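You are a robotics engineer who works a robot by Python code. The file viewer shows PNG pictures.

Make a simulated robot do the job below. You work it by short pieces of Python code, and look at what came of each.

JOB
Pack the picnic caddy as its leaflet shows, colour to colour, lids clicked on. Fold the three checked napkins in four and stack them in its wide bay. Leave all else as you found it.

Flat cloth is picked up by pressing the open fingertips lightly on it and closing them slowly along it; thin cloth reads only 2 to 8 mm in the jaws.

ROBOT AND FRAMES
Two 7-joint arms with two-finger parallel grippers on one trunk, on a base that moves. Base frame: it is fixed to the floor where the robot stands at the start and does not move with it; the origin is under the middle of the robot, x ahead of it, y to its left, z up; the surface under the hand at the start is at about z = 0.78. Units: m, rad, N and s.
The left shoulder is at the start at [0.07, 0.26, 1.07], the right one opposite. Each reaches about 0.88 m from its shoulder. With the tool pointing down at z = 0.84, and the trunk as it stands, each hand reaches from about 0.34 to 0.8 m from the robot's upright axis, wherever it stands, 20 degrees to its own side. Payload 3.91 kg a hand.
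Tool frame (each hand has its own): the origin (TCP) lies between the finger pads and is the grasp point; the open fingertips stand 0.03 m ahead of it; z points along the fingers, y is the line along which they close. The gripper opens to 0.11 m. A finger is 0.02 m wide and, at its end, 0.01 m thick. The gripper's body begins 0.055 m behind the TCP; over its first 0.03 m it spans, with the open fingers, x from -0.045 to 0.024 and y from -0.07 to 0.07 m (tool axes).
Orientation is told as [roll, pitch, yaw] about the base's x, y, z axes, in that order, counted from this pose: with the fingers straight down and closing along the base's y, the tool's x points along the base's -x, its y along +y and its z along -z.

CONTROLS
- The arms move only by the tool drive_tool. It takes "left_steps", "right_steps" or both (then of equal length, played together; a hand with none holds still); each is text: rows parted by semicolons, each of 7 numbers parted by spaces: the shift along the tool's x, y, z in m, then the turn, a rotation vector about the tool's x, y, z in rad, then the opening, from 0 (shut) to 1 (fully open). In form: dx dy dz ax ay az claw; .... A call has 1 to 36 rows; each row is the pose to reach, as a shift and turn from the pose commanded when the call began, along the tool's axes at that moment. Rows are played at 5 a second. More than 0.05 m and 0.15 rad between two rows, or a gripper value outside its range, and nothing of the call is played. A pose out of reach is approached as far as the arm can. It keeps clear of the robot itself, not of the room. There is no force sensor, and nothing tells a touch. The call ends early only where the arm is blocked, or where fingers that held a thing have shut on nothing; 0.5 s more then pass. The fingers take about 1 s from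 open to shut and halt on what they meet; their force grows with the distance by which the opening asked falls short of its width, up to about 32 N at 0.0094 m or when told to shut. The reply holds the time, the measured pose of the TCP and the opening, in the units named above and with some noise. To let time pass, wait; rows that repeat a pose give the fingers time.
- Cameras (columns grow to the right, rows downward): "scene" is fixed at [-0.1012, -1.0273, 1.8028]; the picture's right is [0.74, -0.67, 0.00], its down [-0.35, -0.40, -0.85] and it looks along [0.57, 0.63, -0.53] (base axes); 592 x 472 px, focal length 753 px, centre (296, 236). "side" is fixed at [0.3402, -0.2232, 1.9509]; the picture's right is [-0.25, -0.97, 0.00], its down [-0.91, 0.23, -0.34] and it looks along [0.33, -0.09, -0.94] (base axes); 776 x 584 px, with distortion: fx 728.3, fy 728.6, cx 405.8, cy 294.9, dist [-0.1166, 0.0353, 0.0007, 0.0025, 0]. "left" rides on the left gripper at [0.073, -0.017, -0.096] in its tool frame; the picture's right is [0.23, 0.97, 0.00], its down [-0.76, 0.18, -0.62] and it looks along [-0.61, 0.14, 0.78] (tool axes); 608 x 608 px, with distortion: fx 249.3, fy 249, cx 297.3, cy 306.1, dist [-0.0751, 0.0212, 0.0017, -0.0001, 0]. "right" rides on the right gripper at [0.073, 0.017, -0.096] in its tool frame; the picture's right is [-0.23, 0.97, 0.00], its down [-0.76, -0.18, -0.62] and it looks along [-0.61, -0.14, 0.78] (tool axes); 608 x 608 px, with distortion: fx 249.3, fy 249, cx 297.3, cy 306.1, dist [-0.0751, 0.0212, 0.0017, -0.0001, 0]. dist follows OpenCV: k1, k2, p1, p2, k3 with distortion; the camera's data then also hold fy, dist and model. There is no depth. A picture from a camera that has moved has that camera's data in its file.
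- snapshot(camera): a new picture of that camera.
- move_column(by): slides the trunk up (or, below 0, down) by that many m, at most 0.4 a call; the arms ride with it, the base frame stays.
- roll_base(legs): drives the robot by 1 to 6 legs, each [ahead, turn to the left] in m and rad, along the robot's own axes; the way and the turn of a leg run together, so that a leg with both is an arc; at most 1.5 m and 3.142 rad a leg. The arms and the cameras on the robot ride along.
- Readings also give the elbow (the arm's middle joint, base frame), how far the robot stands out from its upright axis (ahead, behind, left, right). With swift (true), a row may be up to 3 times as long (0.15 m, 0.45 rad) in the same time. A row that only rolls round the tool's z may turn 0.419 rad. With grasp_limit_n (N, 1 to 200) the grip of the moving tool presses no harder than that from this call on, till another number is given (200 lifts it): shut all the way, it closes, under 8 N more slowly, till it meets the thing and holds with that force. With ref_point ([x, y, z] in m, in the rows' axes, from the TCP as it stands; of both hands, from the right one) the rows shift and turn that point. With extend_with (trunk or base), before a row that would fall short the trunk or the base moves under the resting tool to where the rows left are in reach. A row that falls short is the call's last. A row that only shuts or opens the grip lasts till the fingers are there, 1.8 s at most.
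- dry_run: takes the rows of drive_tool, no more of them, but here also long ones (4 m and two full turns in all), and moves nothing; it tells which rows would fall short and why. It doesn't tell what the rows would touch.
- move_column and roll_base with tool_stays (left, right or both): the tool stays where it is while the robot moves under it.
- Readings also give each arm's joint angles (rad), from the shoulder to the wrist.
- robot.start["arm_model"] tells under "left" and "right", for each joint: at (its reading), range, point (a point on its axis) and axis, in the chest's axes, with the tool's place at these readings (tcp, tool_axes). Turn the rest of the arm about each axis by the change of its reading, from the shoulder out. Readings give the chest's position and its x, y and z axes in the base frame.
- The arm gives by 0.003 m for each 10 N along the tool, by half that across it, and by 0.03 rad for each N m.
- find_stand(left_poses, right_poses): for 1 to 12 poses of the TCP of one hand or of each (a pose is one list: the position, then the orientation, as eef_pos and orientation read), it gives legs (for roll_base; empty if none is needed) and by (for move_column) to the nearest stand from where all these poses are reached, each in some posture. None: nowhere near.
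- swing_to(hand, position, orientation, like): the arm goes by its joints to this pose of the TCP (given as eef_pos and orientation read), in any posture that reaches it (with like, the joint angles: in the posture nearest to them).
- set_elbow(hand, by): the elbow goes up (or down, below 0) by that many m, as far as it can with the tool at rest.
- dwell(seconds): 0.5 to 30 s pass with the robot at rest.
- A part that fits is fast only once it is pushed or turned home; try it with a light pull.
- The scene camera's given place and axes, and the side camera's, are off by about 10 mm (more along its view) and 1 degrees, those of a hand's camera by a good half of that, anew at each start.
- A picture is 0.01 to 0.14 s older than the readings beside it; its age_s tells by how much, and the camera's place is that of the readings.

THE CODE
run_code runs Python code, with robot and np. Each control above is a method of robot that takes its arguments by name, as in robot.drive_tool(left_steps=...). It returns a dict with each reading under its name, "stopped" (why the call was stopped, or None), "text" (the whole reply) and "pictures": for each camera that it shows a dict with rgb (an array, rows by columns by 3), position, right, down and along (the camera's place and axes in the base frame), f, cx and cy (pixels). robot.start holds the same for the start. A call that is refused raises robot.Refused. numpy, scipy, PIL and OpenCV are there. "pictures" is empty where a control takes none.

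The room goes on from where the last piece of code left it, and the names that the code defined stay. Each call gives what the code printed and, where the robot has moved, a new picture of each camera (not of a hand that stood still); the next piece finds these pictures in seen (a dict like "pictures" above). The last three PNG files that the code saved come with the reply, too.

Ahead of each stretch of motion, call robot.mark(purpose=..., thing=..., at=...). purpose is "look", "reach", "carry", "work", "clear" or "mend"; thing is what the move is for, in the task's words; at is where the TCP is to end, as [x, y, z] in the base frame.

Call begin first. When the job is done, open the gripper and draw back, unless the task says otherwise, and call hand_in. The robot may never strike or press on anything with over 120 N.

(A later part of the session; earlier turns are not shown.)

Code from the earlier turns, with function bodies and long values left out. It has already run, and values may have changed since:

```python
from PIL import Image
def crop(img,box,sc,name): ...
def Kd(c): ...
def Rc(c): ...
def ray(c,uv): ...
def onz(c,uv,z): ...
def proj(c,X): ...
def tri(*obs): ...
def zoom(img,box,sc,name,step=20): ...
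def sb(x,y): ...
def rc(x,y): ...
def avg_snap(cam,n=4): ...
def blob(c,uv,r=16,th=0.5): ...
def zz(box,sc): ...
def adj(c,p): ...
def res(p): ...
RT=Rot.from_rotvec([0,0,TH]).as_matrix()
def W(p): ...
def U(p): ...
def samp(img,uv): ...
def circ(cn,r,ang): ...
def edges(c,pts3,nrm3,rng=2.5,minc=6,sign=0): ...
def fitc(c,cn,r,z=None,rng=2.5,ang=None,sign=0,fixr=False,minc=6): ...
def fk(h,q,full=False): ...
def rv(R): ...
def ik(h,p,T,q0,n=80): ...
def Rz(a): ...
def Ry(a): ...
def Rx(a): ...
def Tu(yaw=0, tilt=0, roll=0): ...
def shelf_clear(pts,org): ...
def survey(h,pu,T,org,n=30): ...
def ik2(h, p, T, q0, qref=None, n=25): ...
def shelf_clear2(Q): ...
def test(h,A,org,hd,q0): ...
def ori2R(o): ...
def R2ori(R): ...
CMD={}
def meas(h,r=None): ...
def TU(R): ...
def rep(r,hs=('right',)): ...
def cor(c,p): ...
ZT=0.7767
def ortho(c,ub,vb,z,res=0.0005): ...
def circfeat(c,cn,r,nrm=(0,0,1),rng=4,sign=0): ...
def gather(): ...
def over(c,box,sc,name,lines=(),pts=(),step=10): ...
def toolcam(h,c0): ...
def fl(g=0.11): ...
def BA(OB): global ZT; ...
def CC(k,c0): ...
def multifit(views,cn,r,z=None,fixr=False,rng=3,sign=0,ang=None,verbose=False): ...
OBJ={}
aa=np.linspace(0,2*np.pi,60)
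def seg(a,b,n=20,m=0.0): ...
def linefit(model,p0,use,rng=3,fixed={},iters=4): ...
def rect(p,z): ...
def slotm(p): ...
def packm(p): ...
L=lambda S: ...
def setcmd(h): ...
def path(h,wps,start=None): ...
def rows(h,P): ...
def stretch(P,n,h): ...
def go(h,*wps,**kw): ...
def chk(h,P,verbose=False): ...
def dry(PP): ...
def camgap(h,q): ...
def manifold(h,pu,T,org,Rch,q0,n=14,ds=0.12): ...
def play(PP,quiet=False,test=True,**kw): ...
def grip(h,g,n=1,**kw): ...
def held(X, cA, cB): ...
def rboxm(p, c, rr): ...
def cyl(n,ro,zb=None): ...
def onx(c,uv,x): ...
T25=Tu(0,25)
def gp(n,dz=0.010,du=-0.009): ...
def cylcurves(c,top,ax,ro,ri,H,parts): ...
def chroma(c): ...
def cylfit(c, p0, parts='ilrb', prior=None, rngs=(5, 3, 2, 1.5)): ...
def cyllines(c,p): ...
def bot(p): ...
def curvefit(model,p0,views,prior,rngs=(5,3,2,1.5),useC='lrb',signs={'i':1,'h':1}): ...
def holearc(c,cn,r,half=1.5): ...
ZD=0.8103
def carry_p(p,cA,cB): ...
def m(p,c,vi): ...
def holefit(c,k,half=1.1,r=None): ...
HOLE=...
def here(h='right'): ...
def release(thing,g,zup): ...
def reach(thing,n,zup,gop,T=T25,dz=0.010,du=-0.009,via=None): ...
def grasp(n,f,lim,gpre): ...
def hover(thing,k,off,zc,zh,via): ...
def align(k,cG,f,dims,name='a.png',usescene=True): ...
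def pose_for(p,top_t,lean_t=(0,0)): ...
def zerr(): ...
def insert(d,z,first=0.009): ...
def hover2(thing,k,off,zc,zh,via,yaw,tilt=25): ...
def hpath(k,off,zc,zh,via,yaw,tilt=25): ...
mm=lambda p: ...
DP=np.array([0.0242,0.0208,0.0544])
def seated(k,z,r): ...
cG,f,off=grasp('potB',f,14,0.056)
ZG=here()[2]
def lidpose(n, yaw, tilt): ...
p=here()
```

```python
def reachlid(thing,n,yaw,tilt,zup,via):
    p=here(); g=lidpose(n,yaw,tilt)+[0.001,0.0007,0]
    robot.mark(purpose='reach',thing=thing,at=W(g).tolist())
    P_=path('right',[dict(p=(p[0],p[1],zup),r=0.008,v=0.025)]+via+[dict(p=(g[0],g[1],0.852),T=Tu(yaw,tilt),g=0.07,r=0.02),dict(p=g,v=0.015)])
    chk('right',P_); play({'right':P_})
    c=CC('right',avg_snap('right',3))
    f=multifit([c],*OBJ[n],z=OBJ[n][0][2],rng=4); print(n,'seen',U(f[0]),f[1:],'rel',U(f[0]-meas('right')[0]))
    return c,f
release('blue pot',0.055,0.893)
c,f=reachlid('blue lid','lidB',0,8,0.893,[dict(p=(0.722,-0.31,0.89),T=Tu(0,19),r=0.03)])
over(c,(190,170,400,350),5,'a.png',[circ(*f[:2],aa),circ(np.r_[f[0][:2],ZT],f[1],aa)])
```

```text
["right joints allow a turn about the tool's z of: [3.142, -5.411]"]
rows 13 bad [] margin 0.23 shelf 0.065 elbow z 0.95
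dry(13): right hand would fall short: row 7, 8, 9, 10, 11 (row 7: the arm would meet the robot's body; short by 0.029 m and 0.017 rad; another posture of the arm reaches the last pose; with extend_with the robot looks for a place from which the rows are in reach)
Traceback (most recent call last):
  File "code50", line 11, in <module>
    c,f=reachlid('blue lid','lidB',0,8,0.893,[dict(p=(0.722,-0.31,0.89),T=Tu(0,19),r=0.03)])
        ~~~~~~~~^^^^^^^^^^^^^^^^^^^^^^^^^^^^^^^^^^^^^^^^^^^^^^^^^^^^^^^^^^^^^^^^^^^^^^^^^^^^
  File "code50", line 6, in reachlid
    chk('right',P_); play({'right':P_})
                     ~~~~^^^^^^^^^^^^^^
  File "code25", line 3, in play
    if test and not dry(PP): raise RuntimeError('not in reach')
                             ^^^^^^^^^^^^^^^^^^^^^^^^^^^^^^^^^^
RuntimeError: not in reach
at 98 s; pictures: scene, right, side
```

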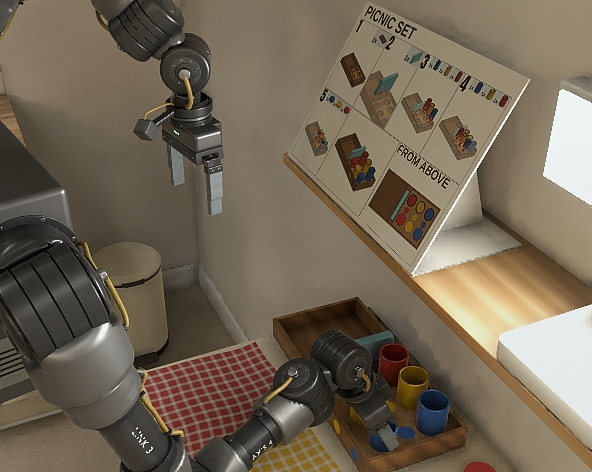

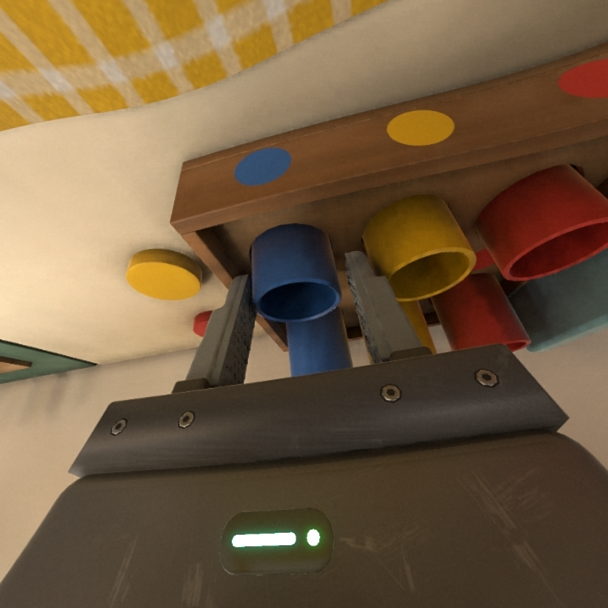

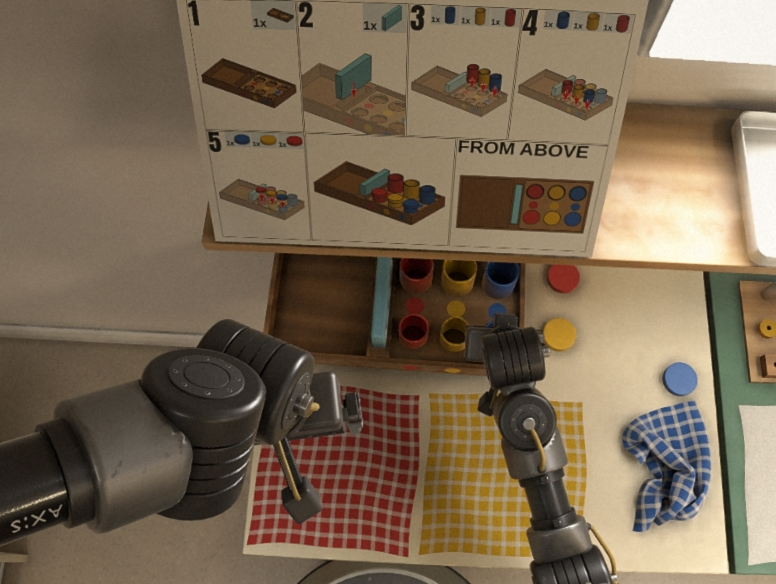

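```python
def ride(r0,r1,hs=('left','right')):
    for h in hs: setcmd(h)
robot.mark(purpose='clear',thing='blue pot',at=W(here()+[0,0,0.04]).tolist())
r=rep(robot.move_column(by=0.042)); setcmd('right'); setcmd('left')
CMD['right']=(CMD['right'][0],RT@T25)
def reachlid(thing,n,yaw,tilt,pre):
    g=lidpose(n,yaw,tilt)+[0.001,0.0007,0]
    robot.mark(purpose='reach',thing=thing,at=W(g).tolist())
    P_=path('right',pre+[dict(p=(g[0],g[1],0.852),T=Tu(yaw,tilt),g=0.07,r=0.02),dict(p=g,v=0.015)])
    chk('right',P_); play({'right':P_})
    c=CC('right',avg_snap('right',3))
    f=multifit([c],*OBJ[n],z=OBJ[n][0][2],rng=4); print(n,'seen',U(f[0]),f[1:],'rel',U(f[0]-meas('right')[0]))
    return c,f
setcmd('right')
c,f=reachlid('blue lid','lidB',0,8,[dict(p=(0.722,-0.31,0.892),T=Tu(0,20),r=0.03)])
over(c,(190,170,400,350),5,'a.png',[circ(*f[:2],aa),circ(np.r_[f[0][:2],ZT],f[1],aa)])
```

```text
t 98.9 stopped None chest [ 0.1252 -0.0706  1.3517] base [0.0971, -0.1067, -0.115]
  right uvz [ 0.7258 -0.2293  0.8958] yaw/tilt/roll [-0.2  24.58  0.23] gap 0.0547 q [0.213, 0.108, -0.108, 1.726, -0.021, -1.517, 0.335] elb [ 0.3604 -0.3258  0.99  ] ('err', array([-0.0005, -0.0013,  0.0414]))
rows 12 bad [] margin 0.35 shelf 0.065 elbow z 0.99
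dry(12): every row is in reach
t 101.7 stopped None chest [ 0.1248 -0.0709  1.3517] base [0.0971, -0.1067, -0.115]
  right uvz [ 0.692  -0.5368  0.8122] yaw/tilt/roll [0.2  8.48 0.  ] gap 0.0687 q [0.309, 0.209, 0.764, 1.271, -0.232, -1.51, -0.356] elb [ 0.3949 -0.3818  1.01  ] ('err', array([-0.0002, -0.0001,  0.0013]))
["right joints allow a turn about the tool's z of: [6.109, -4.538]"]
lidB seen [ 0.6929 -0.5372  0.7913] (np.float64(0.027301717150846623), [72], 0.19) rel [ 0.0009 -0.0004 -0.0209]
at 102 s; pictures: scene, right, left, side, a.png
```

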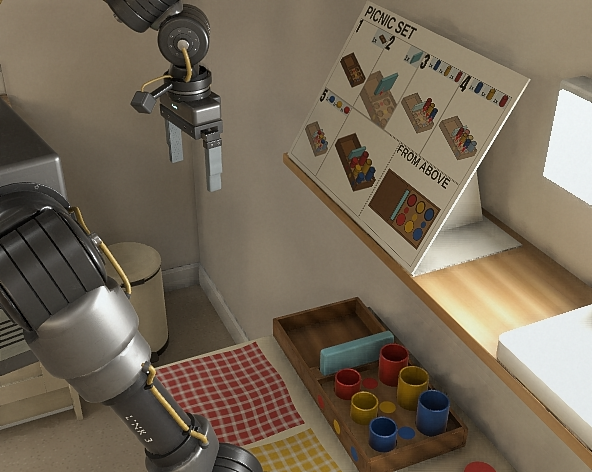

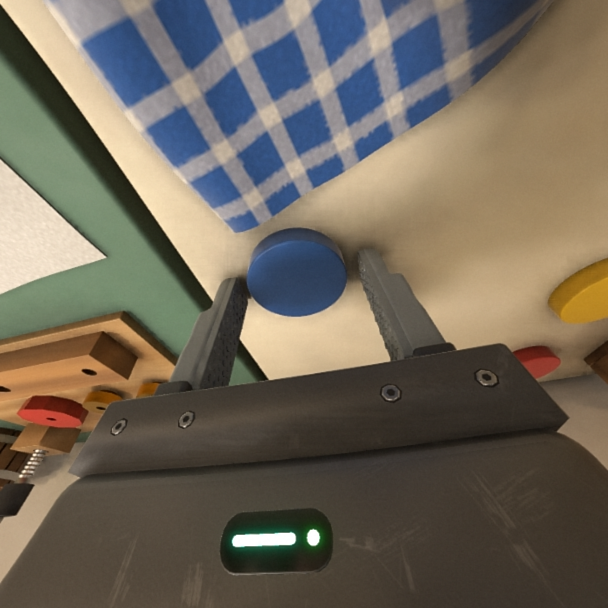

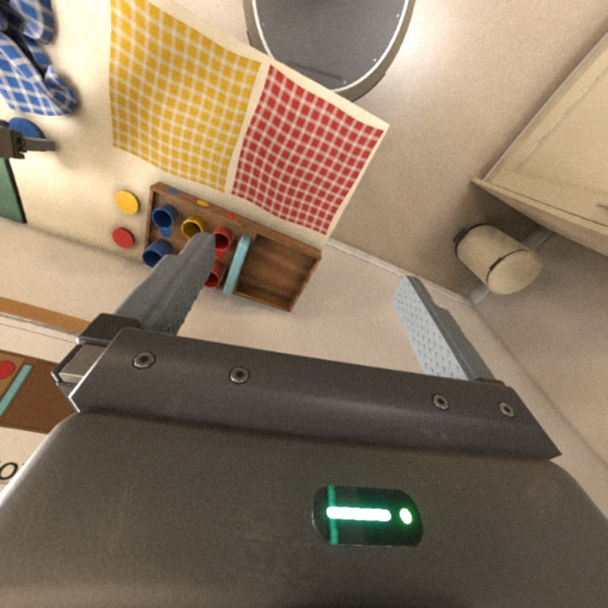

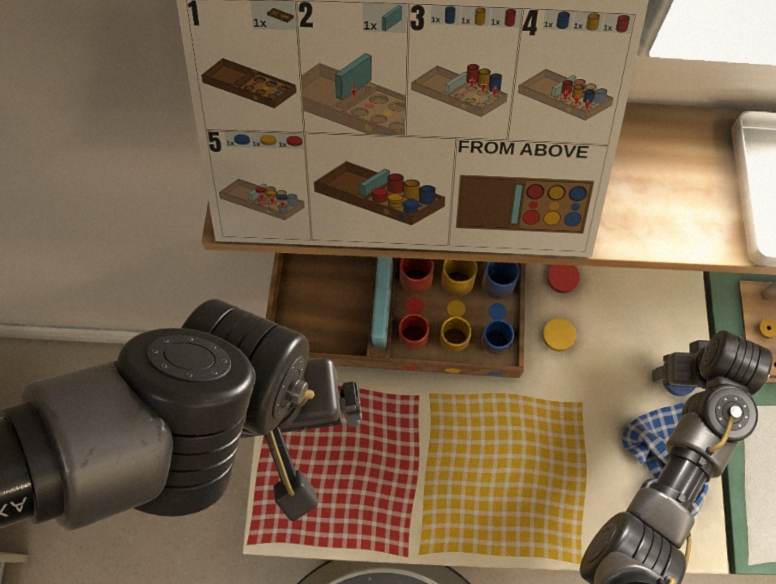

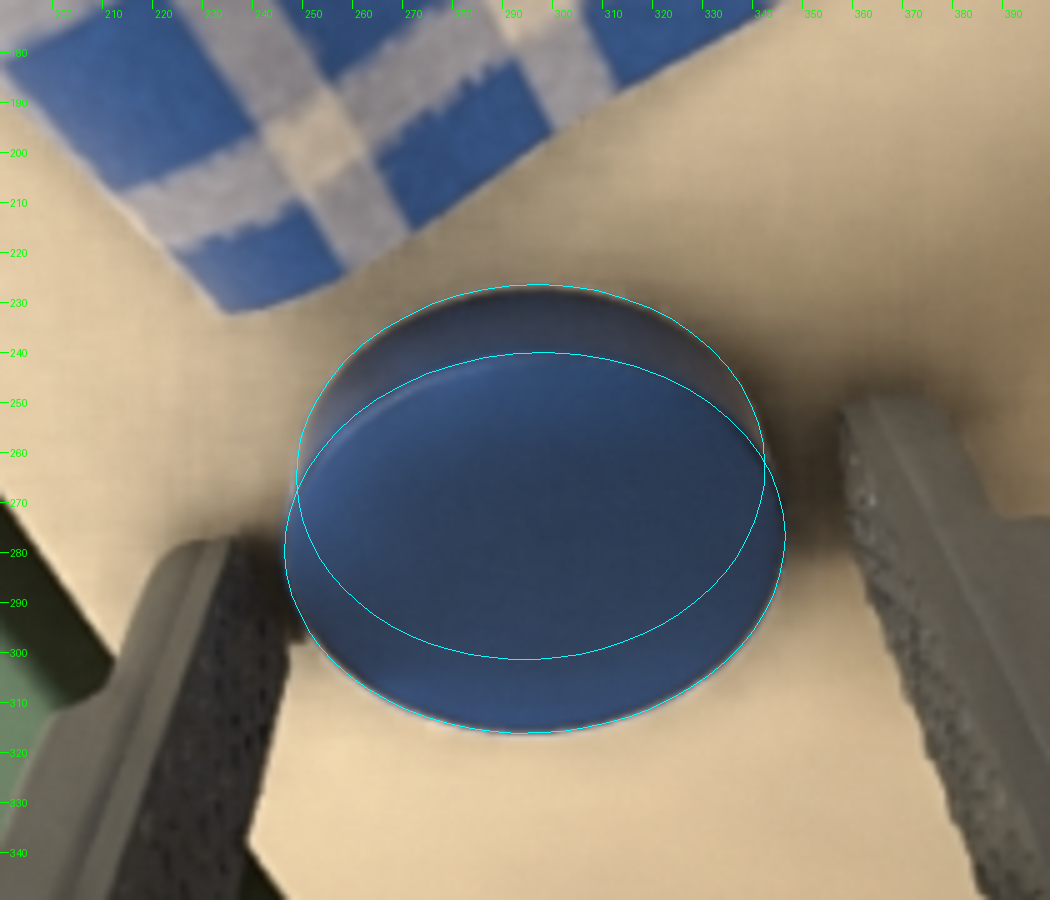

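```python
sd2=CC('side',avg_snap('side',4)); sc2=CC('scene',avg_snap('scene',4))
POT={}
for k in ('Rf','Yf','Bf'):
    f2=multifit([sd2,sc2],W([*HOLE[k],0.8447]),0.0207,rng=2,sign=1); f3=multifit([sd2],W([*HOLE[k],0.8447]),0.0207,z=0.8447,rng=2,sign=1); POT[k]=U(f3[0]); print(k,U(f2[0]),f2[1:],U(f3[0]))
gap=grip('right',0.0,grasp_limit_n=26); 
cG=CC('right',avg_snap('right',3)); f=multifit([cG],*f[:2],z=f[0][2],rng=3); off=U(f[0]-meas('right')[0]); print('held',U(f[0]),f[1:],off)
ZG=meas('right')[0][2]; eb=U(meas('right')[0]-CMD['right'][0])
def lidhover(thing,k,off,yaw0,yaw,tilt,via,ZG):
    g=here(); o2=Rz(np.radians(yaw-yaw0))@off; zh=ZG+(0.8447+0.004-0.7793); tg=np.array([POT[k][0]-o2[0],POT[k][1]-o2[1],zh]); zc=zh+0.006
    P_=path('right',[dict(p=(g[0],g[1],g[2]+0.035),r=0.02,v=0.02)]+[dict(p=(a,b,zc),T=Tu(yaw0+(yaw-yaw0)*s,tilt),r=0.04) for a,b,s in via]+[dict(p=(tg[0],tg[1],zc),T=Tu(yaw,tilt),r=0.005),dict(p=tg,v=0.012)])
    chk('right',P_); robot.mark(purpose='carry',thing=thing,at=W(tg-[0,0,0.014]).tolist()); play({'right':P_})
lidhover('blue lid','Bf',off,0,0,8,[(0.725,-0.35,0)],ZG)
cH=CC('right',avg_snap('right',3)); sc_=CC('scene',avg_snap('scene',4))
pl_=carry_p(np.r_[U(f[0]),0,0,0.0272,0.0272,0.012],cG,cH); print(pl_)
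over(cH,(200,170,400,350),5,'a.png',cyllines(cH,pl_)+[circ(W(POT['Bf']),0.0242,aa),circ(W(np.r_[POT['Bf'][:2],ZD]),0.0248,aa)])
over(sc_,(355,385,415,460),12,'b.png',cyllines(sc_,pl_)+[circ(W(POT['Bf']),0.0242,aa)])
```

```text
Rf [ 0.7358 -0.0958  0.8445] (np.float64(0.020650563170900884), [72, 72], 0.1) [ 0.7356 -0.0957  0.8447]
Yf [ 0.7348 -0.1624  0.8446] (np.float64(0.020716581241622966), [72, 72], 0.1) [ 0.7347 -0.1624  0.8447]
Bf [ 0.7351 -0.2298  0.8446] (np.float64(0.02064164381218058), [72, 72], 0.09) [ 0.735  -0.2298  0.8447]
t 102.7 stopped None chest [ 0.1247 -0.0706  1.3517] base [0.0971, -0.1067, -0.115]
  right uvz [ 0.6919 -0.537   0.8125] yaw/tilt/roll [0.2  8.48 0.  ] gap 0.0541 q [0.309, 0.211, 0.766, 1.269, -0.234, -1.511, -0.356] elb [ 0.3961 -0.3824  1.01  ] ('err', array([-0.0002, -0.0003,  0.0016]))
["right joints allow a turn about the tool's z of: [6.109, -4.538]"]
held [ 0.6937 -0.5369  0.7913] (np.float64(0.027529062514302), [65], 0.18) [ 0.0018  0.0001 -0.0212]
rows 11 bad [] margin 0.24 shelf 0.045 elbow z 1.00
dry(11): every row is in reach
t 105.4 stopped None chest [ 0.1247 -0.0706  1.3517] base [0.0971, -0.1067, -0.115]
  right uvz [ 0.7324 -0.2292  0.8831] yaw/tilt/roll [0.2  8.48 0.  ] gap 0.0541 q [0.356, 0.024, 0.021, 1.518, -0.07, -1.73, 0.241] elb [ 0.4056 -0.2876  1.008 ] ('err', array([-0.0008,  0.0006,  0.0012]))
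["right joints allow a turn about the tool's z of: [3.84, -4.189]"]
[ 0.7341 -0.2291  0.8619 -0.      0.0003  0.0272  0.0272  0.012 ]
at 105 s; pictures: scene, right, side, a.png, b.png
```

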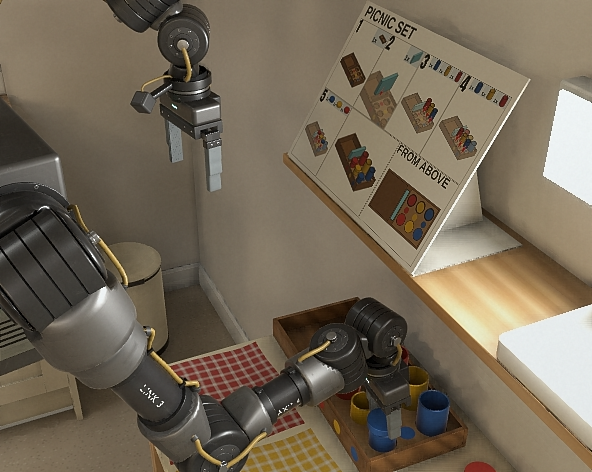

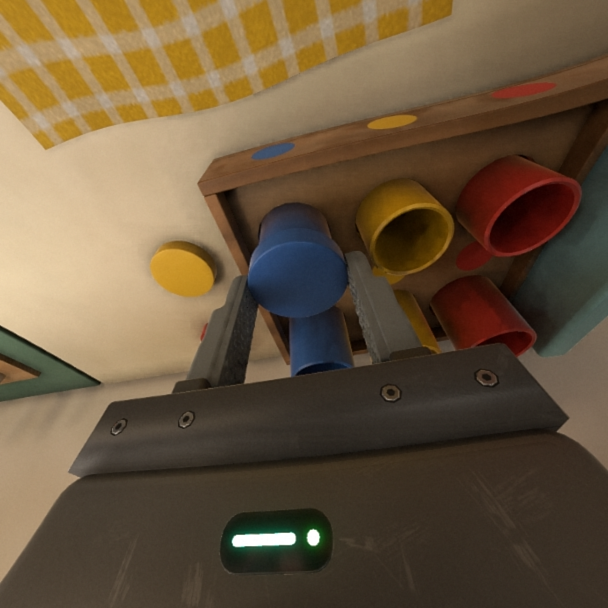

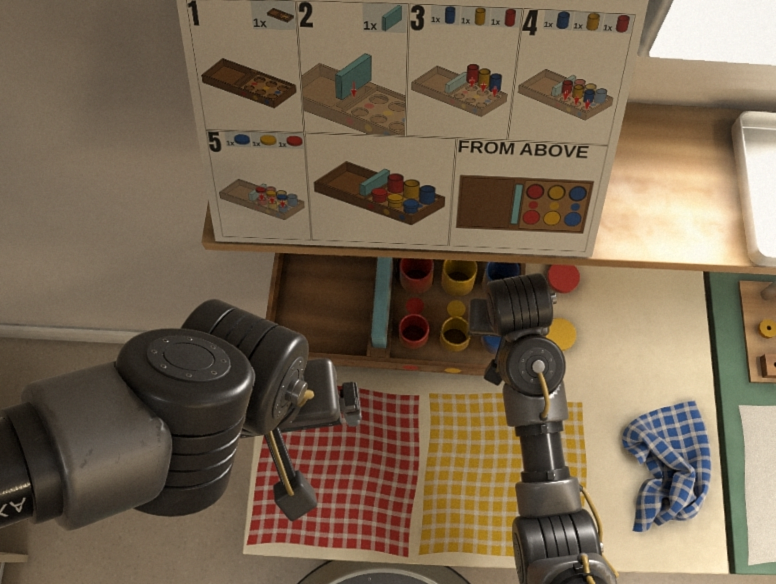

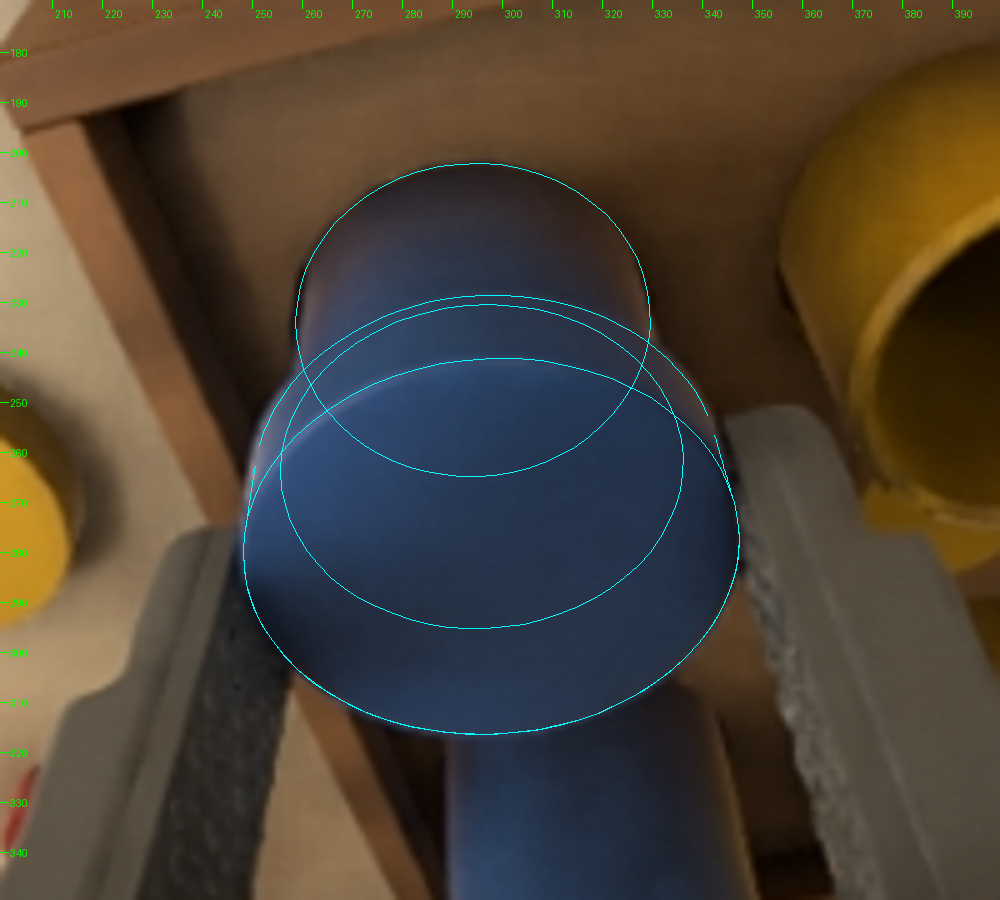

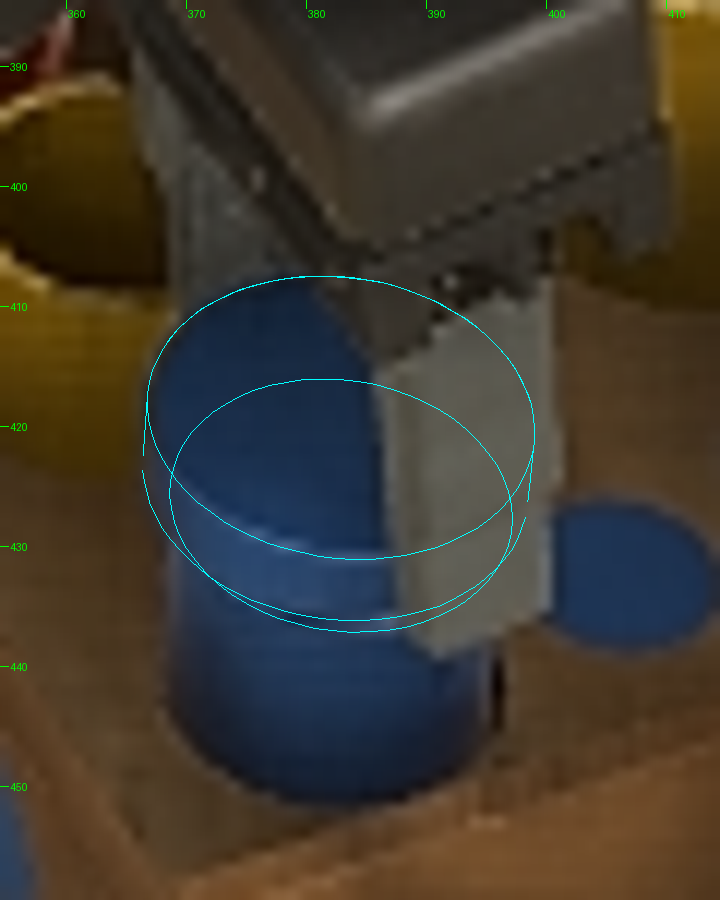

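```python
e0=zerr(); q=here()+[0.0009,-0.0006,0]; zm0=meas('right')[0][2]; TOP0=pl_[2]
robot.mark(purpose='work',thing='blue lid',at=W([q[0],q[1],0.868]).tolist())
def state():
    zm=meas('right')[0][2]; print('   lid top %.4f force ~%.0f N'%(TOP0+zm-zm0,(zerr()-e0)/0.0003))
go('right',dict(p=q-[0,0,0.002],v=0.003,r=0.0005),dict(p=q-[0,0,0.012],v=0.003)); state()
c=CC('right',avg_snap('right',2)); over(c,(200,170,400,350),5,'a.png',cyllines(c,carry_p(pl_,cH,c))+[circ(W(np.r_[POT['Bf'][:2],ZD]),0.0248,aa)])
```

```text
dry(5): every row is in reach
t 106.8 stopped None chest [ 0.1247 -0.0704  1.3517] base [0.0971, -0.1067, -0.115]
  right uvz [ 0.7335 -0.2294  0.8709] yaw/tilt/roll [ 0.2   8.48 -0.11] gap 0.0541 q [0.354, 0.026, 0.019, 1.484, -0.068, -1.691, 0.243] elb [ 0.4041 -0.2891  1.008 ] ('err', array([-0.0006,  0.0011,  0.001 ]))
["right joints allow a turn about the tool's z of: [3.84, -4.363]"]
   lid top 0.8497 force ~-1 N
at 107 s; pictures: scene, right, side, a.png
```

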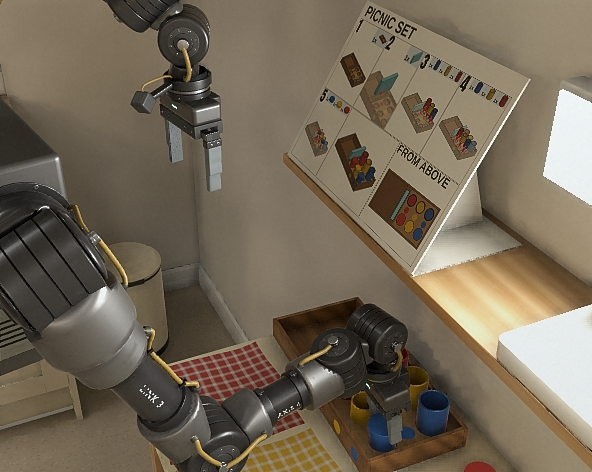

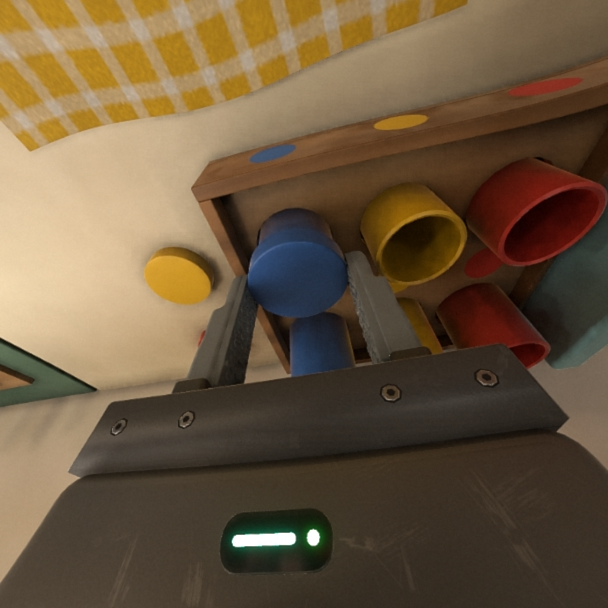

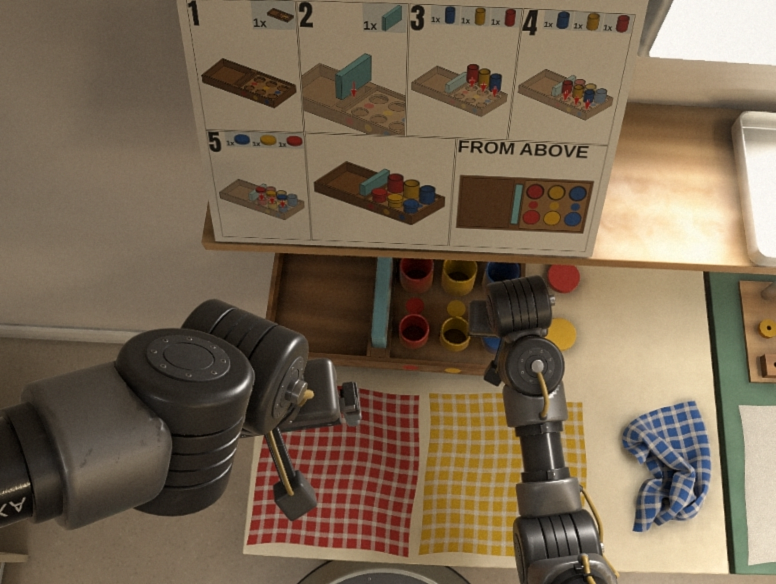

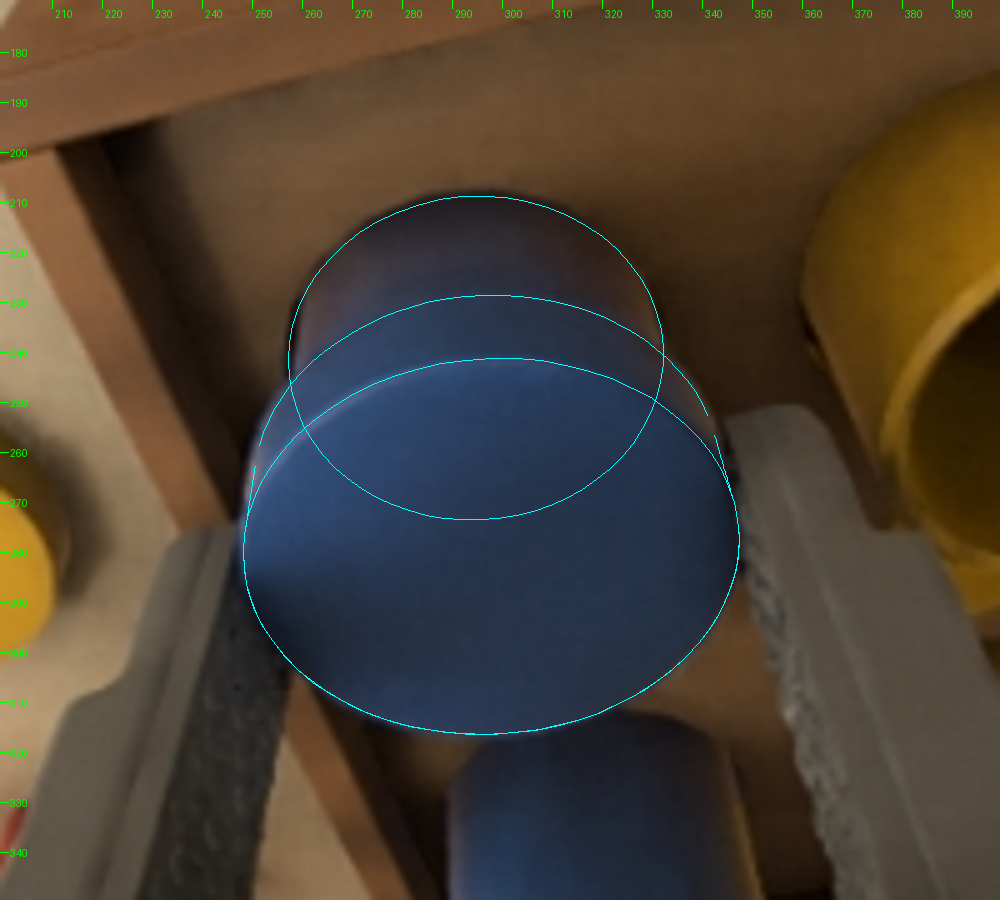

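```python
go('right',dict(p=q-[0.0004,0,0.020],v=0.003)); state()
c=CC('right',avg_snap('right',2)); over(c,(200,170,400,350),5,'a.png',cyllines(c,carry_p(pl_,cH,c))+[circ(W(np.r_[POT['Bf'][:2],ZD]),0.0248,aa)])
```

```text
dry(3): every row is in reach
t 107.7 stopped None chest [ 0.1226 -0.0701  1.3519] base [0.0971, -0.1067, -0.115]
  right uvz [ 0.7335 -0.2296  0.8688] yaw/tilt/roll [ 0.2   8.71 -0.11] gap 0.0541 q [0.354, 0.028, 0.017, 1.471, -0.068, -1.677, 0.243] elb [ 0.4044 -0.2901  1.008 ] ('err', array([-0.0001,  0.0009,  0.0069]))
["right joints allow a turn about the tool's z of: [4.014, -4.363]"]
   lid top 0.8476 force ~19 N
at 108 s; pictures: scene, side, a.png
```

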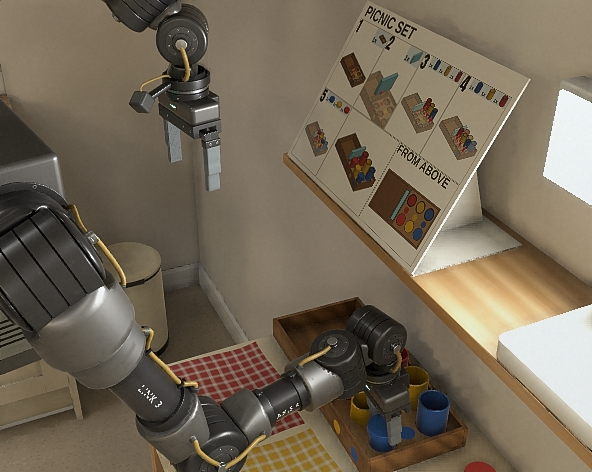

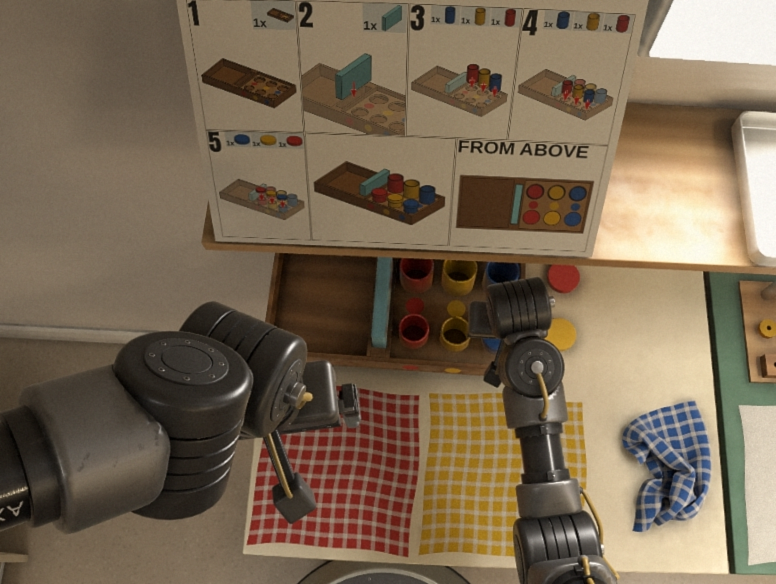

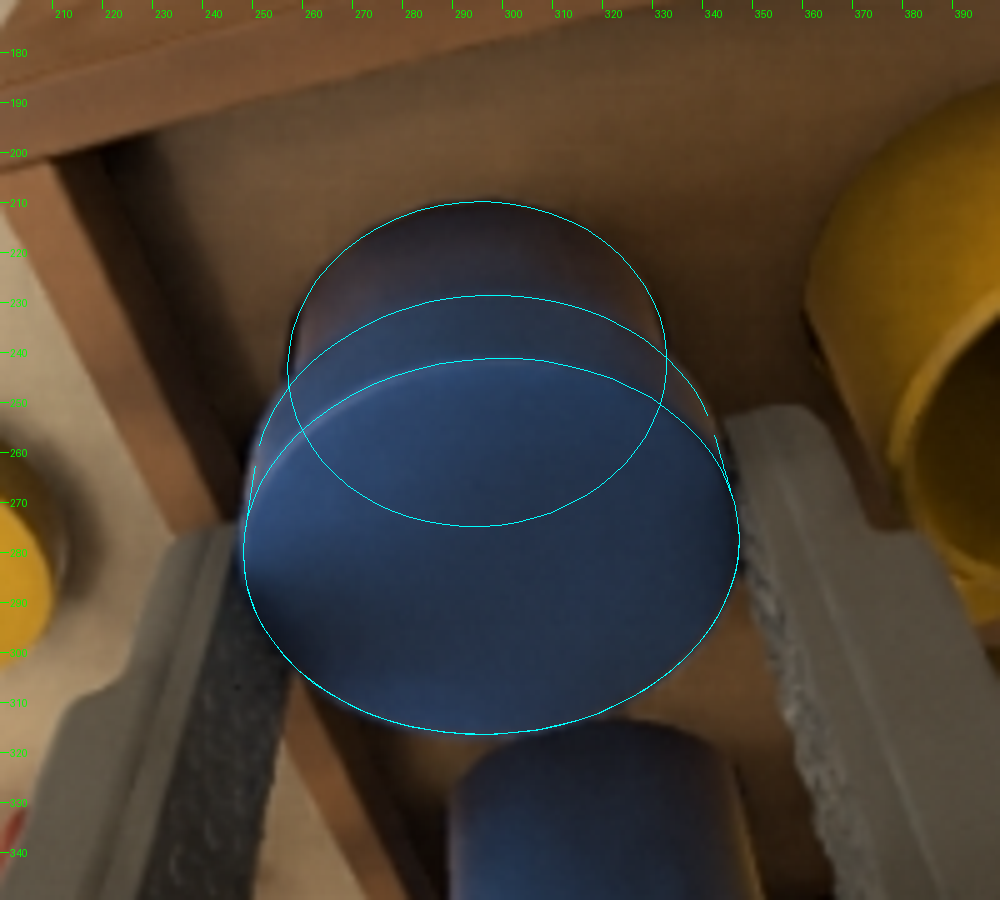

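```python
for dz in (0.0245,0.029):
    zprev=meas('right')[0][2]
    go('right',dict(p=q-[0.0004+(dz-0.02)*0.1,0,dz],v=0.003)); state()
    if zprev-meas('right')[0][2]>0.001: break
c=CC('right',avg_snap('right',2)); over(c,(200,170,400,350),5,'a.png',cyllines(c,carry_p(pl_,cH,c))+[circ(W(np.r_[POT['Bf'][:2],ZD]),0.0248,aa)])
```

```text
dry(2): every row is in reach
t 108.4 stopped None chest [ 0.1222 -0.0699  1.3518] base [0.0971, -0.1067, -0.115]
  right uvz [ 0.7331 -0.2295  0.8677] yaw/tilt/roll [0.2 9.  0. ] gap 0.0541 q [0.351, 0.028, 0.017, 1.471, -0.068, -1.67, 0.243] elb [ 0.4034 -0.2904  1.007 ] ('err', array([-0.0001,  0.001 ,  0.0103]))
["right joints allow a turn about the tool's z of: [4.014, -4.363]"]
   lid top 0.8465 force ~30 N
at 108 s; pictures: scene, side, a.png
```

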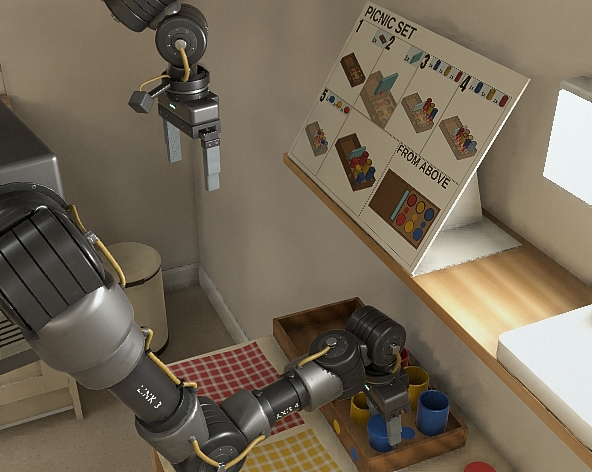

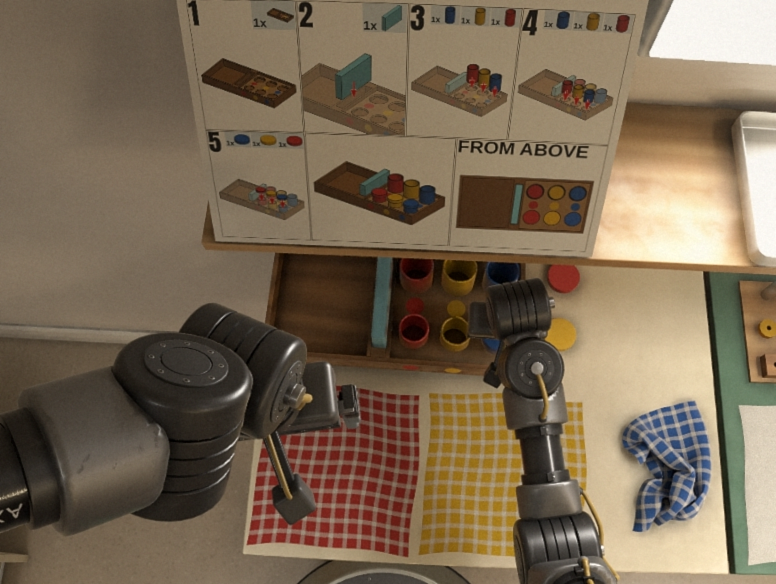

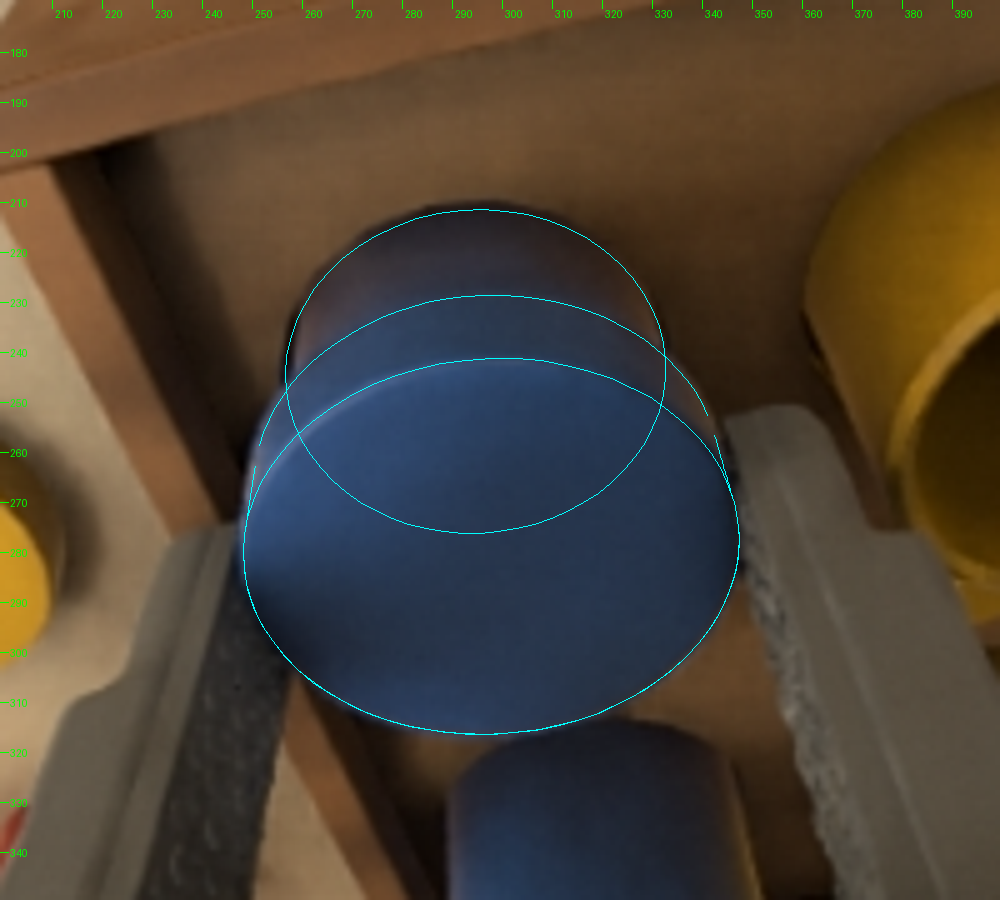

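```python
cP0=CC('right',avg_snap('right',6)); sP0=CC('scene',avg_snap('scene',4))
go('right',dict(p=q-[0.0012,0,0.0292],v=0.003)); state()
cP1=CC('right',avg_snap('right',4))
go('right',dict(p=q-[0.0,0,0.0145],v=0.006,r=0.001),dict(p=q+[0,0,0.003],v=0.006)); state()
cP2=CC('right',avg_snap('right',6)); sP2=CC('scene',avg_snap('scene',4))
def tile(items,name,gain=1.0):
    ims=[Image.fromarray(np.clip(c['rgb']*gain,0,255).astype(np.uint8)).crop(b) for c,b,s in items]
    ims=[im.resize((int(im.width*s),int(im.height*s)),Image.BICUBIC) for im,(c,b,s) in zip(ims,items)]
    o=Image.new('RGB',(sum(i.width for i in ims),max(i.height for i in ims))); x=0
    for i in ims: o.paste(i,(x,0)); x+=i.width
    o.save(name)
tile([(c,(235,180,360,330),4) for c in (cP0,cP1,cP2)],'a.png',1.8)
tile([(c,(355,395,415,460),9) for c in (sP0,sP2)],'b.png',1.8)
```

```text
dry(2): every row is in reach
t 109.0 stopped None chest [ 0.1209 -0.0696  1.3519] base [0.0971, -0.1067, -0.115]
  right uvz [ 0.7331 -0.2293  0.8676] yaw/tilt/roll [ 0.2   9.22 -0.11] gap 0.0541 q [0.351, 0.03, 0.016, 1.468, -0.066, -1.663, 0.244] elb [ 0.4034 -0.2904  1.008 ] ('err', array([0.0003, 0.0012, 0.0149]))
["right joints allow a turn about the tool's z of: [4.014, -4.538]"]
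   lid top 0.8464 force ~46 N
dry(6): every row is in reach
t 110.6 stopped None chest [ 0.1248 -0.0704  1.3517] base [0.0971, -0.1067, -0.115]
  right uvz [ 0.7333 -0.2298  0.8855] yaw/tilt/roll [0.2  8.48 0.  ] gap 0.0541 q [0.36, 0.024, 0.023, 1.52, -0.068, -1.737, 0.237] elb [ 0.4069 -0.2882  1.009 ] ('err', array([-0.0008,  0.0007,  0.0006]))
["right joints allow a turn about the tool's z of: [3.84, -4.189]"]
   lid top 0.8643 force ~-2 N
at 111 s; pictures: scene, right, side, a.png, b.png
```

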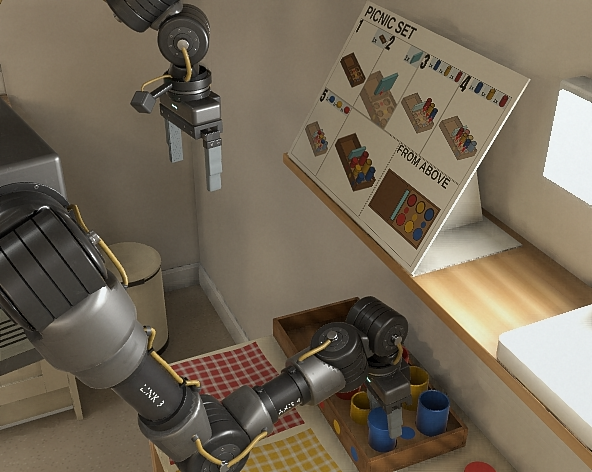

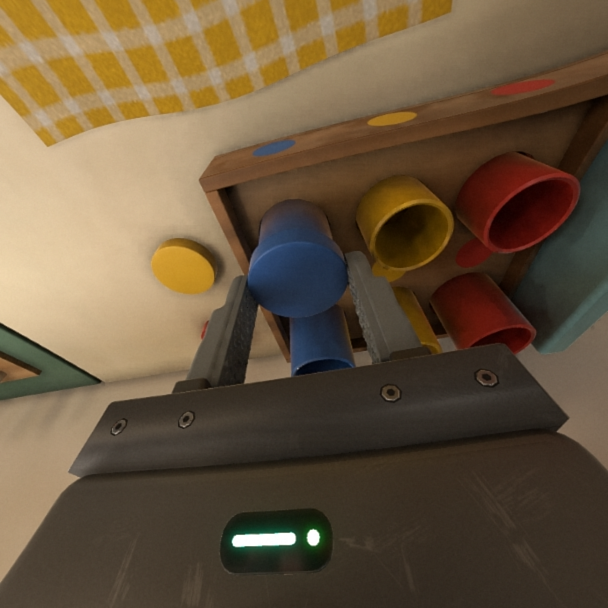

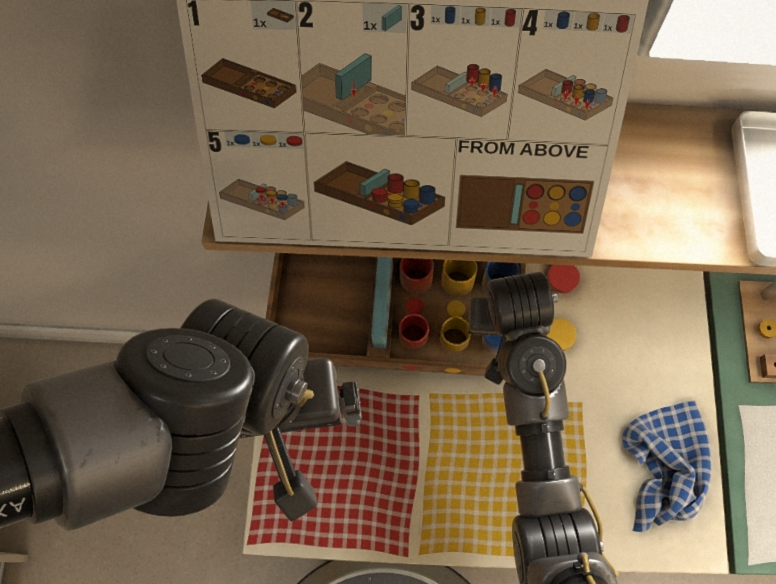

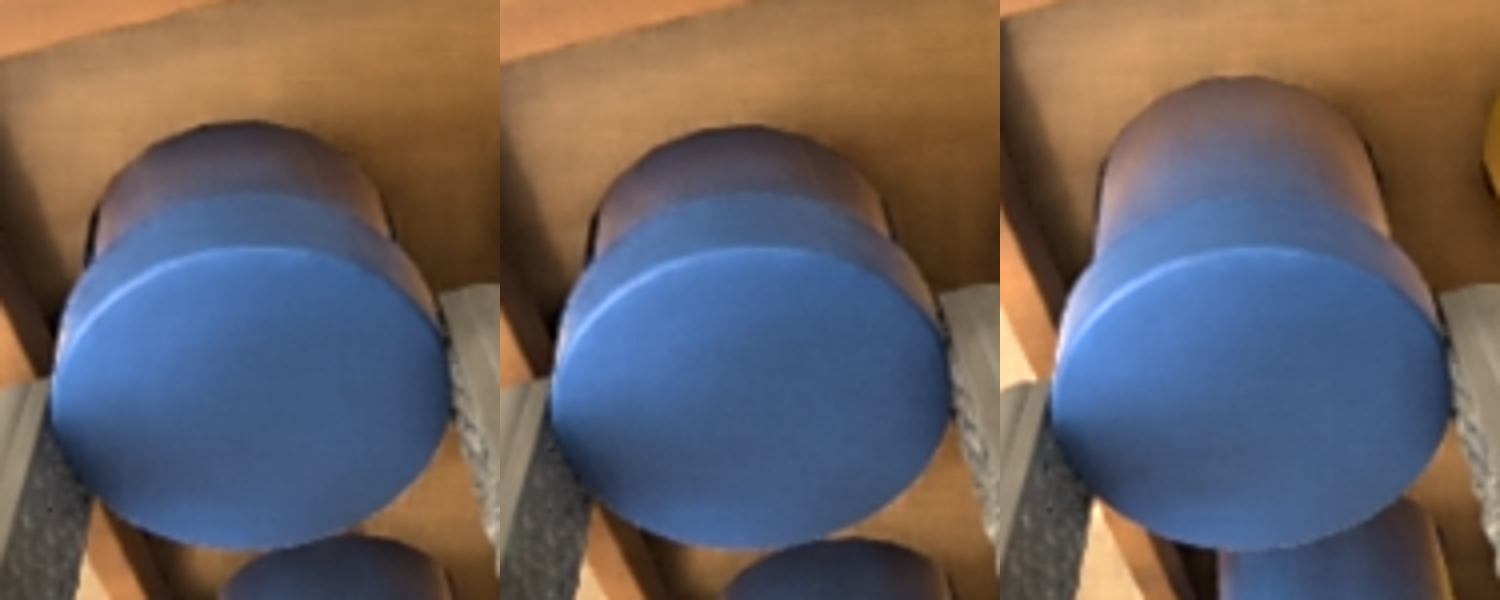

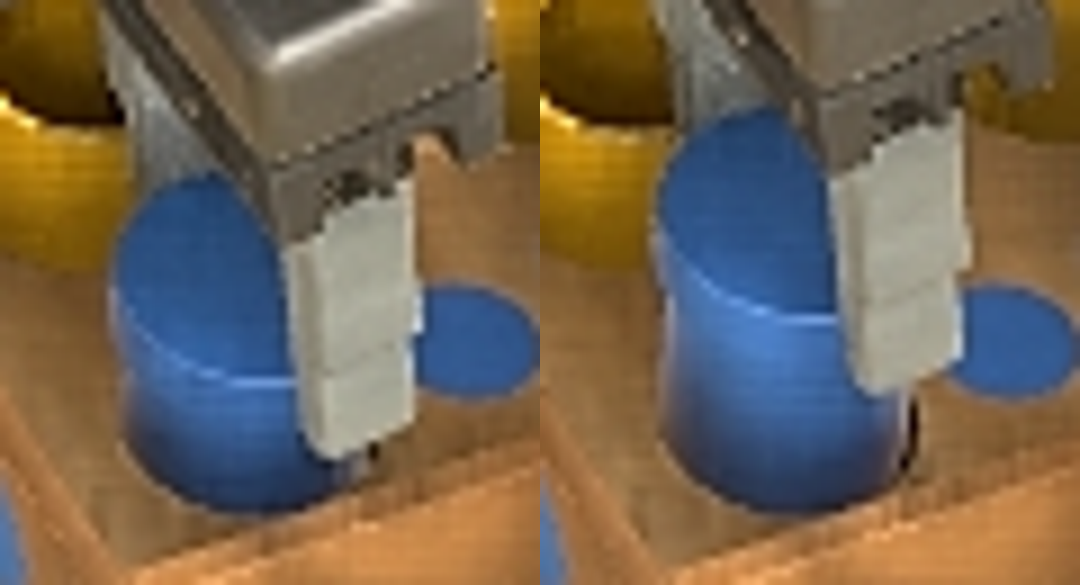

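```python
sP2=CC('scene',avg_snap('scene',10))
def br(c,g=1.8):
    c=dict(c); c['rgb']=np.clip(c['rgb']*g,0,255).astype(np.uint8); return c
pn=carry_p(pl_,cH,cP2)
over(br(sP2),(362,405,402,455),16,'a.png',cyllines(sP2,pn)[2:3]+[circ(W(POT['Bf']),0.0242,aa),circ(W(POT['Bf']),0.0207,aa)])
tile([(c,(362,405,402,455),14) for c in (sc_,sP2)],'b.png',1.8)
tile([(c,(235,180,360,290),6) for c in (cH,cP2)],'c.png',1.8)
```

```text
at 111 s; pictures: a.png, b.png, c.png
```

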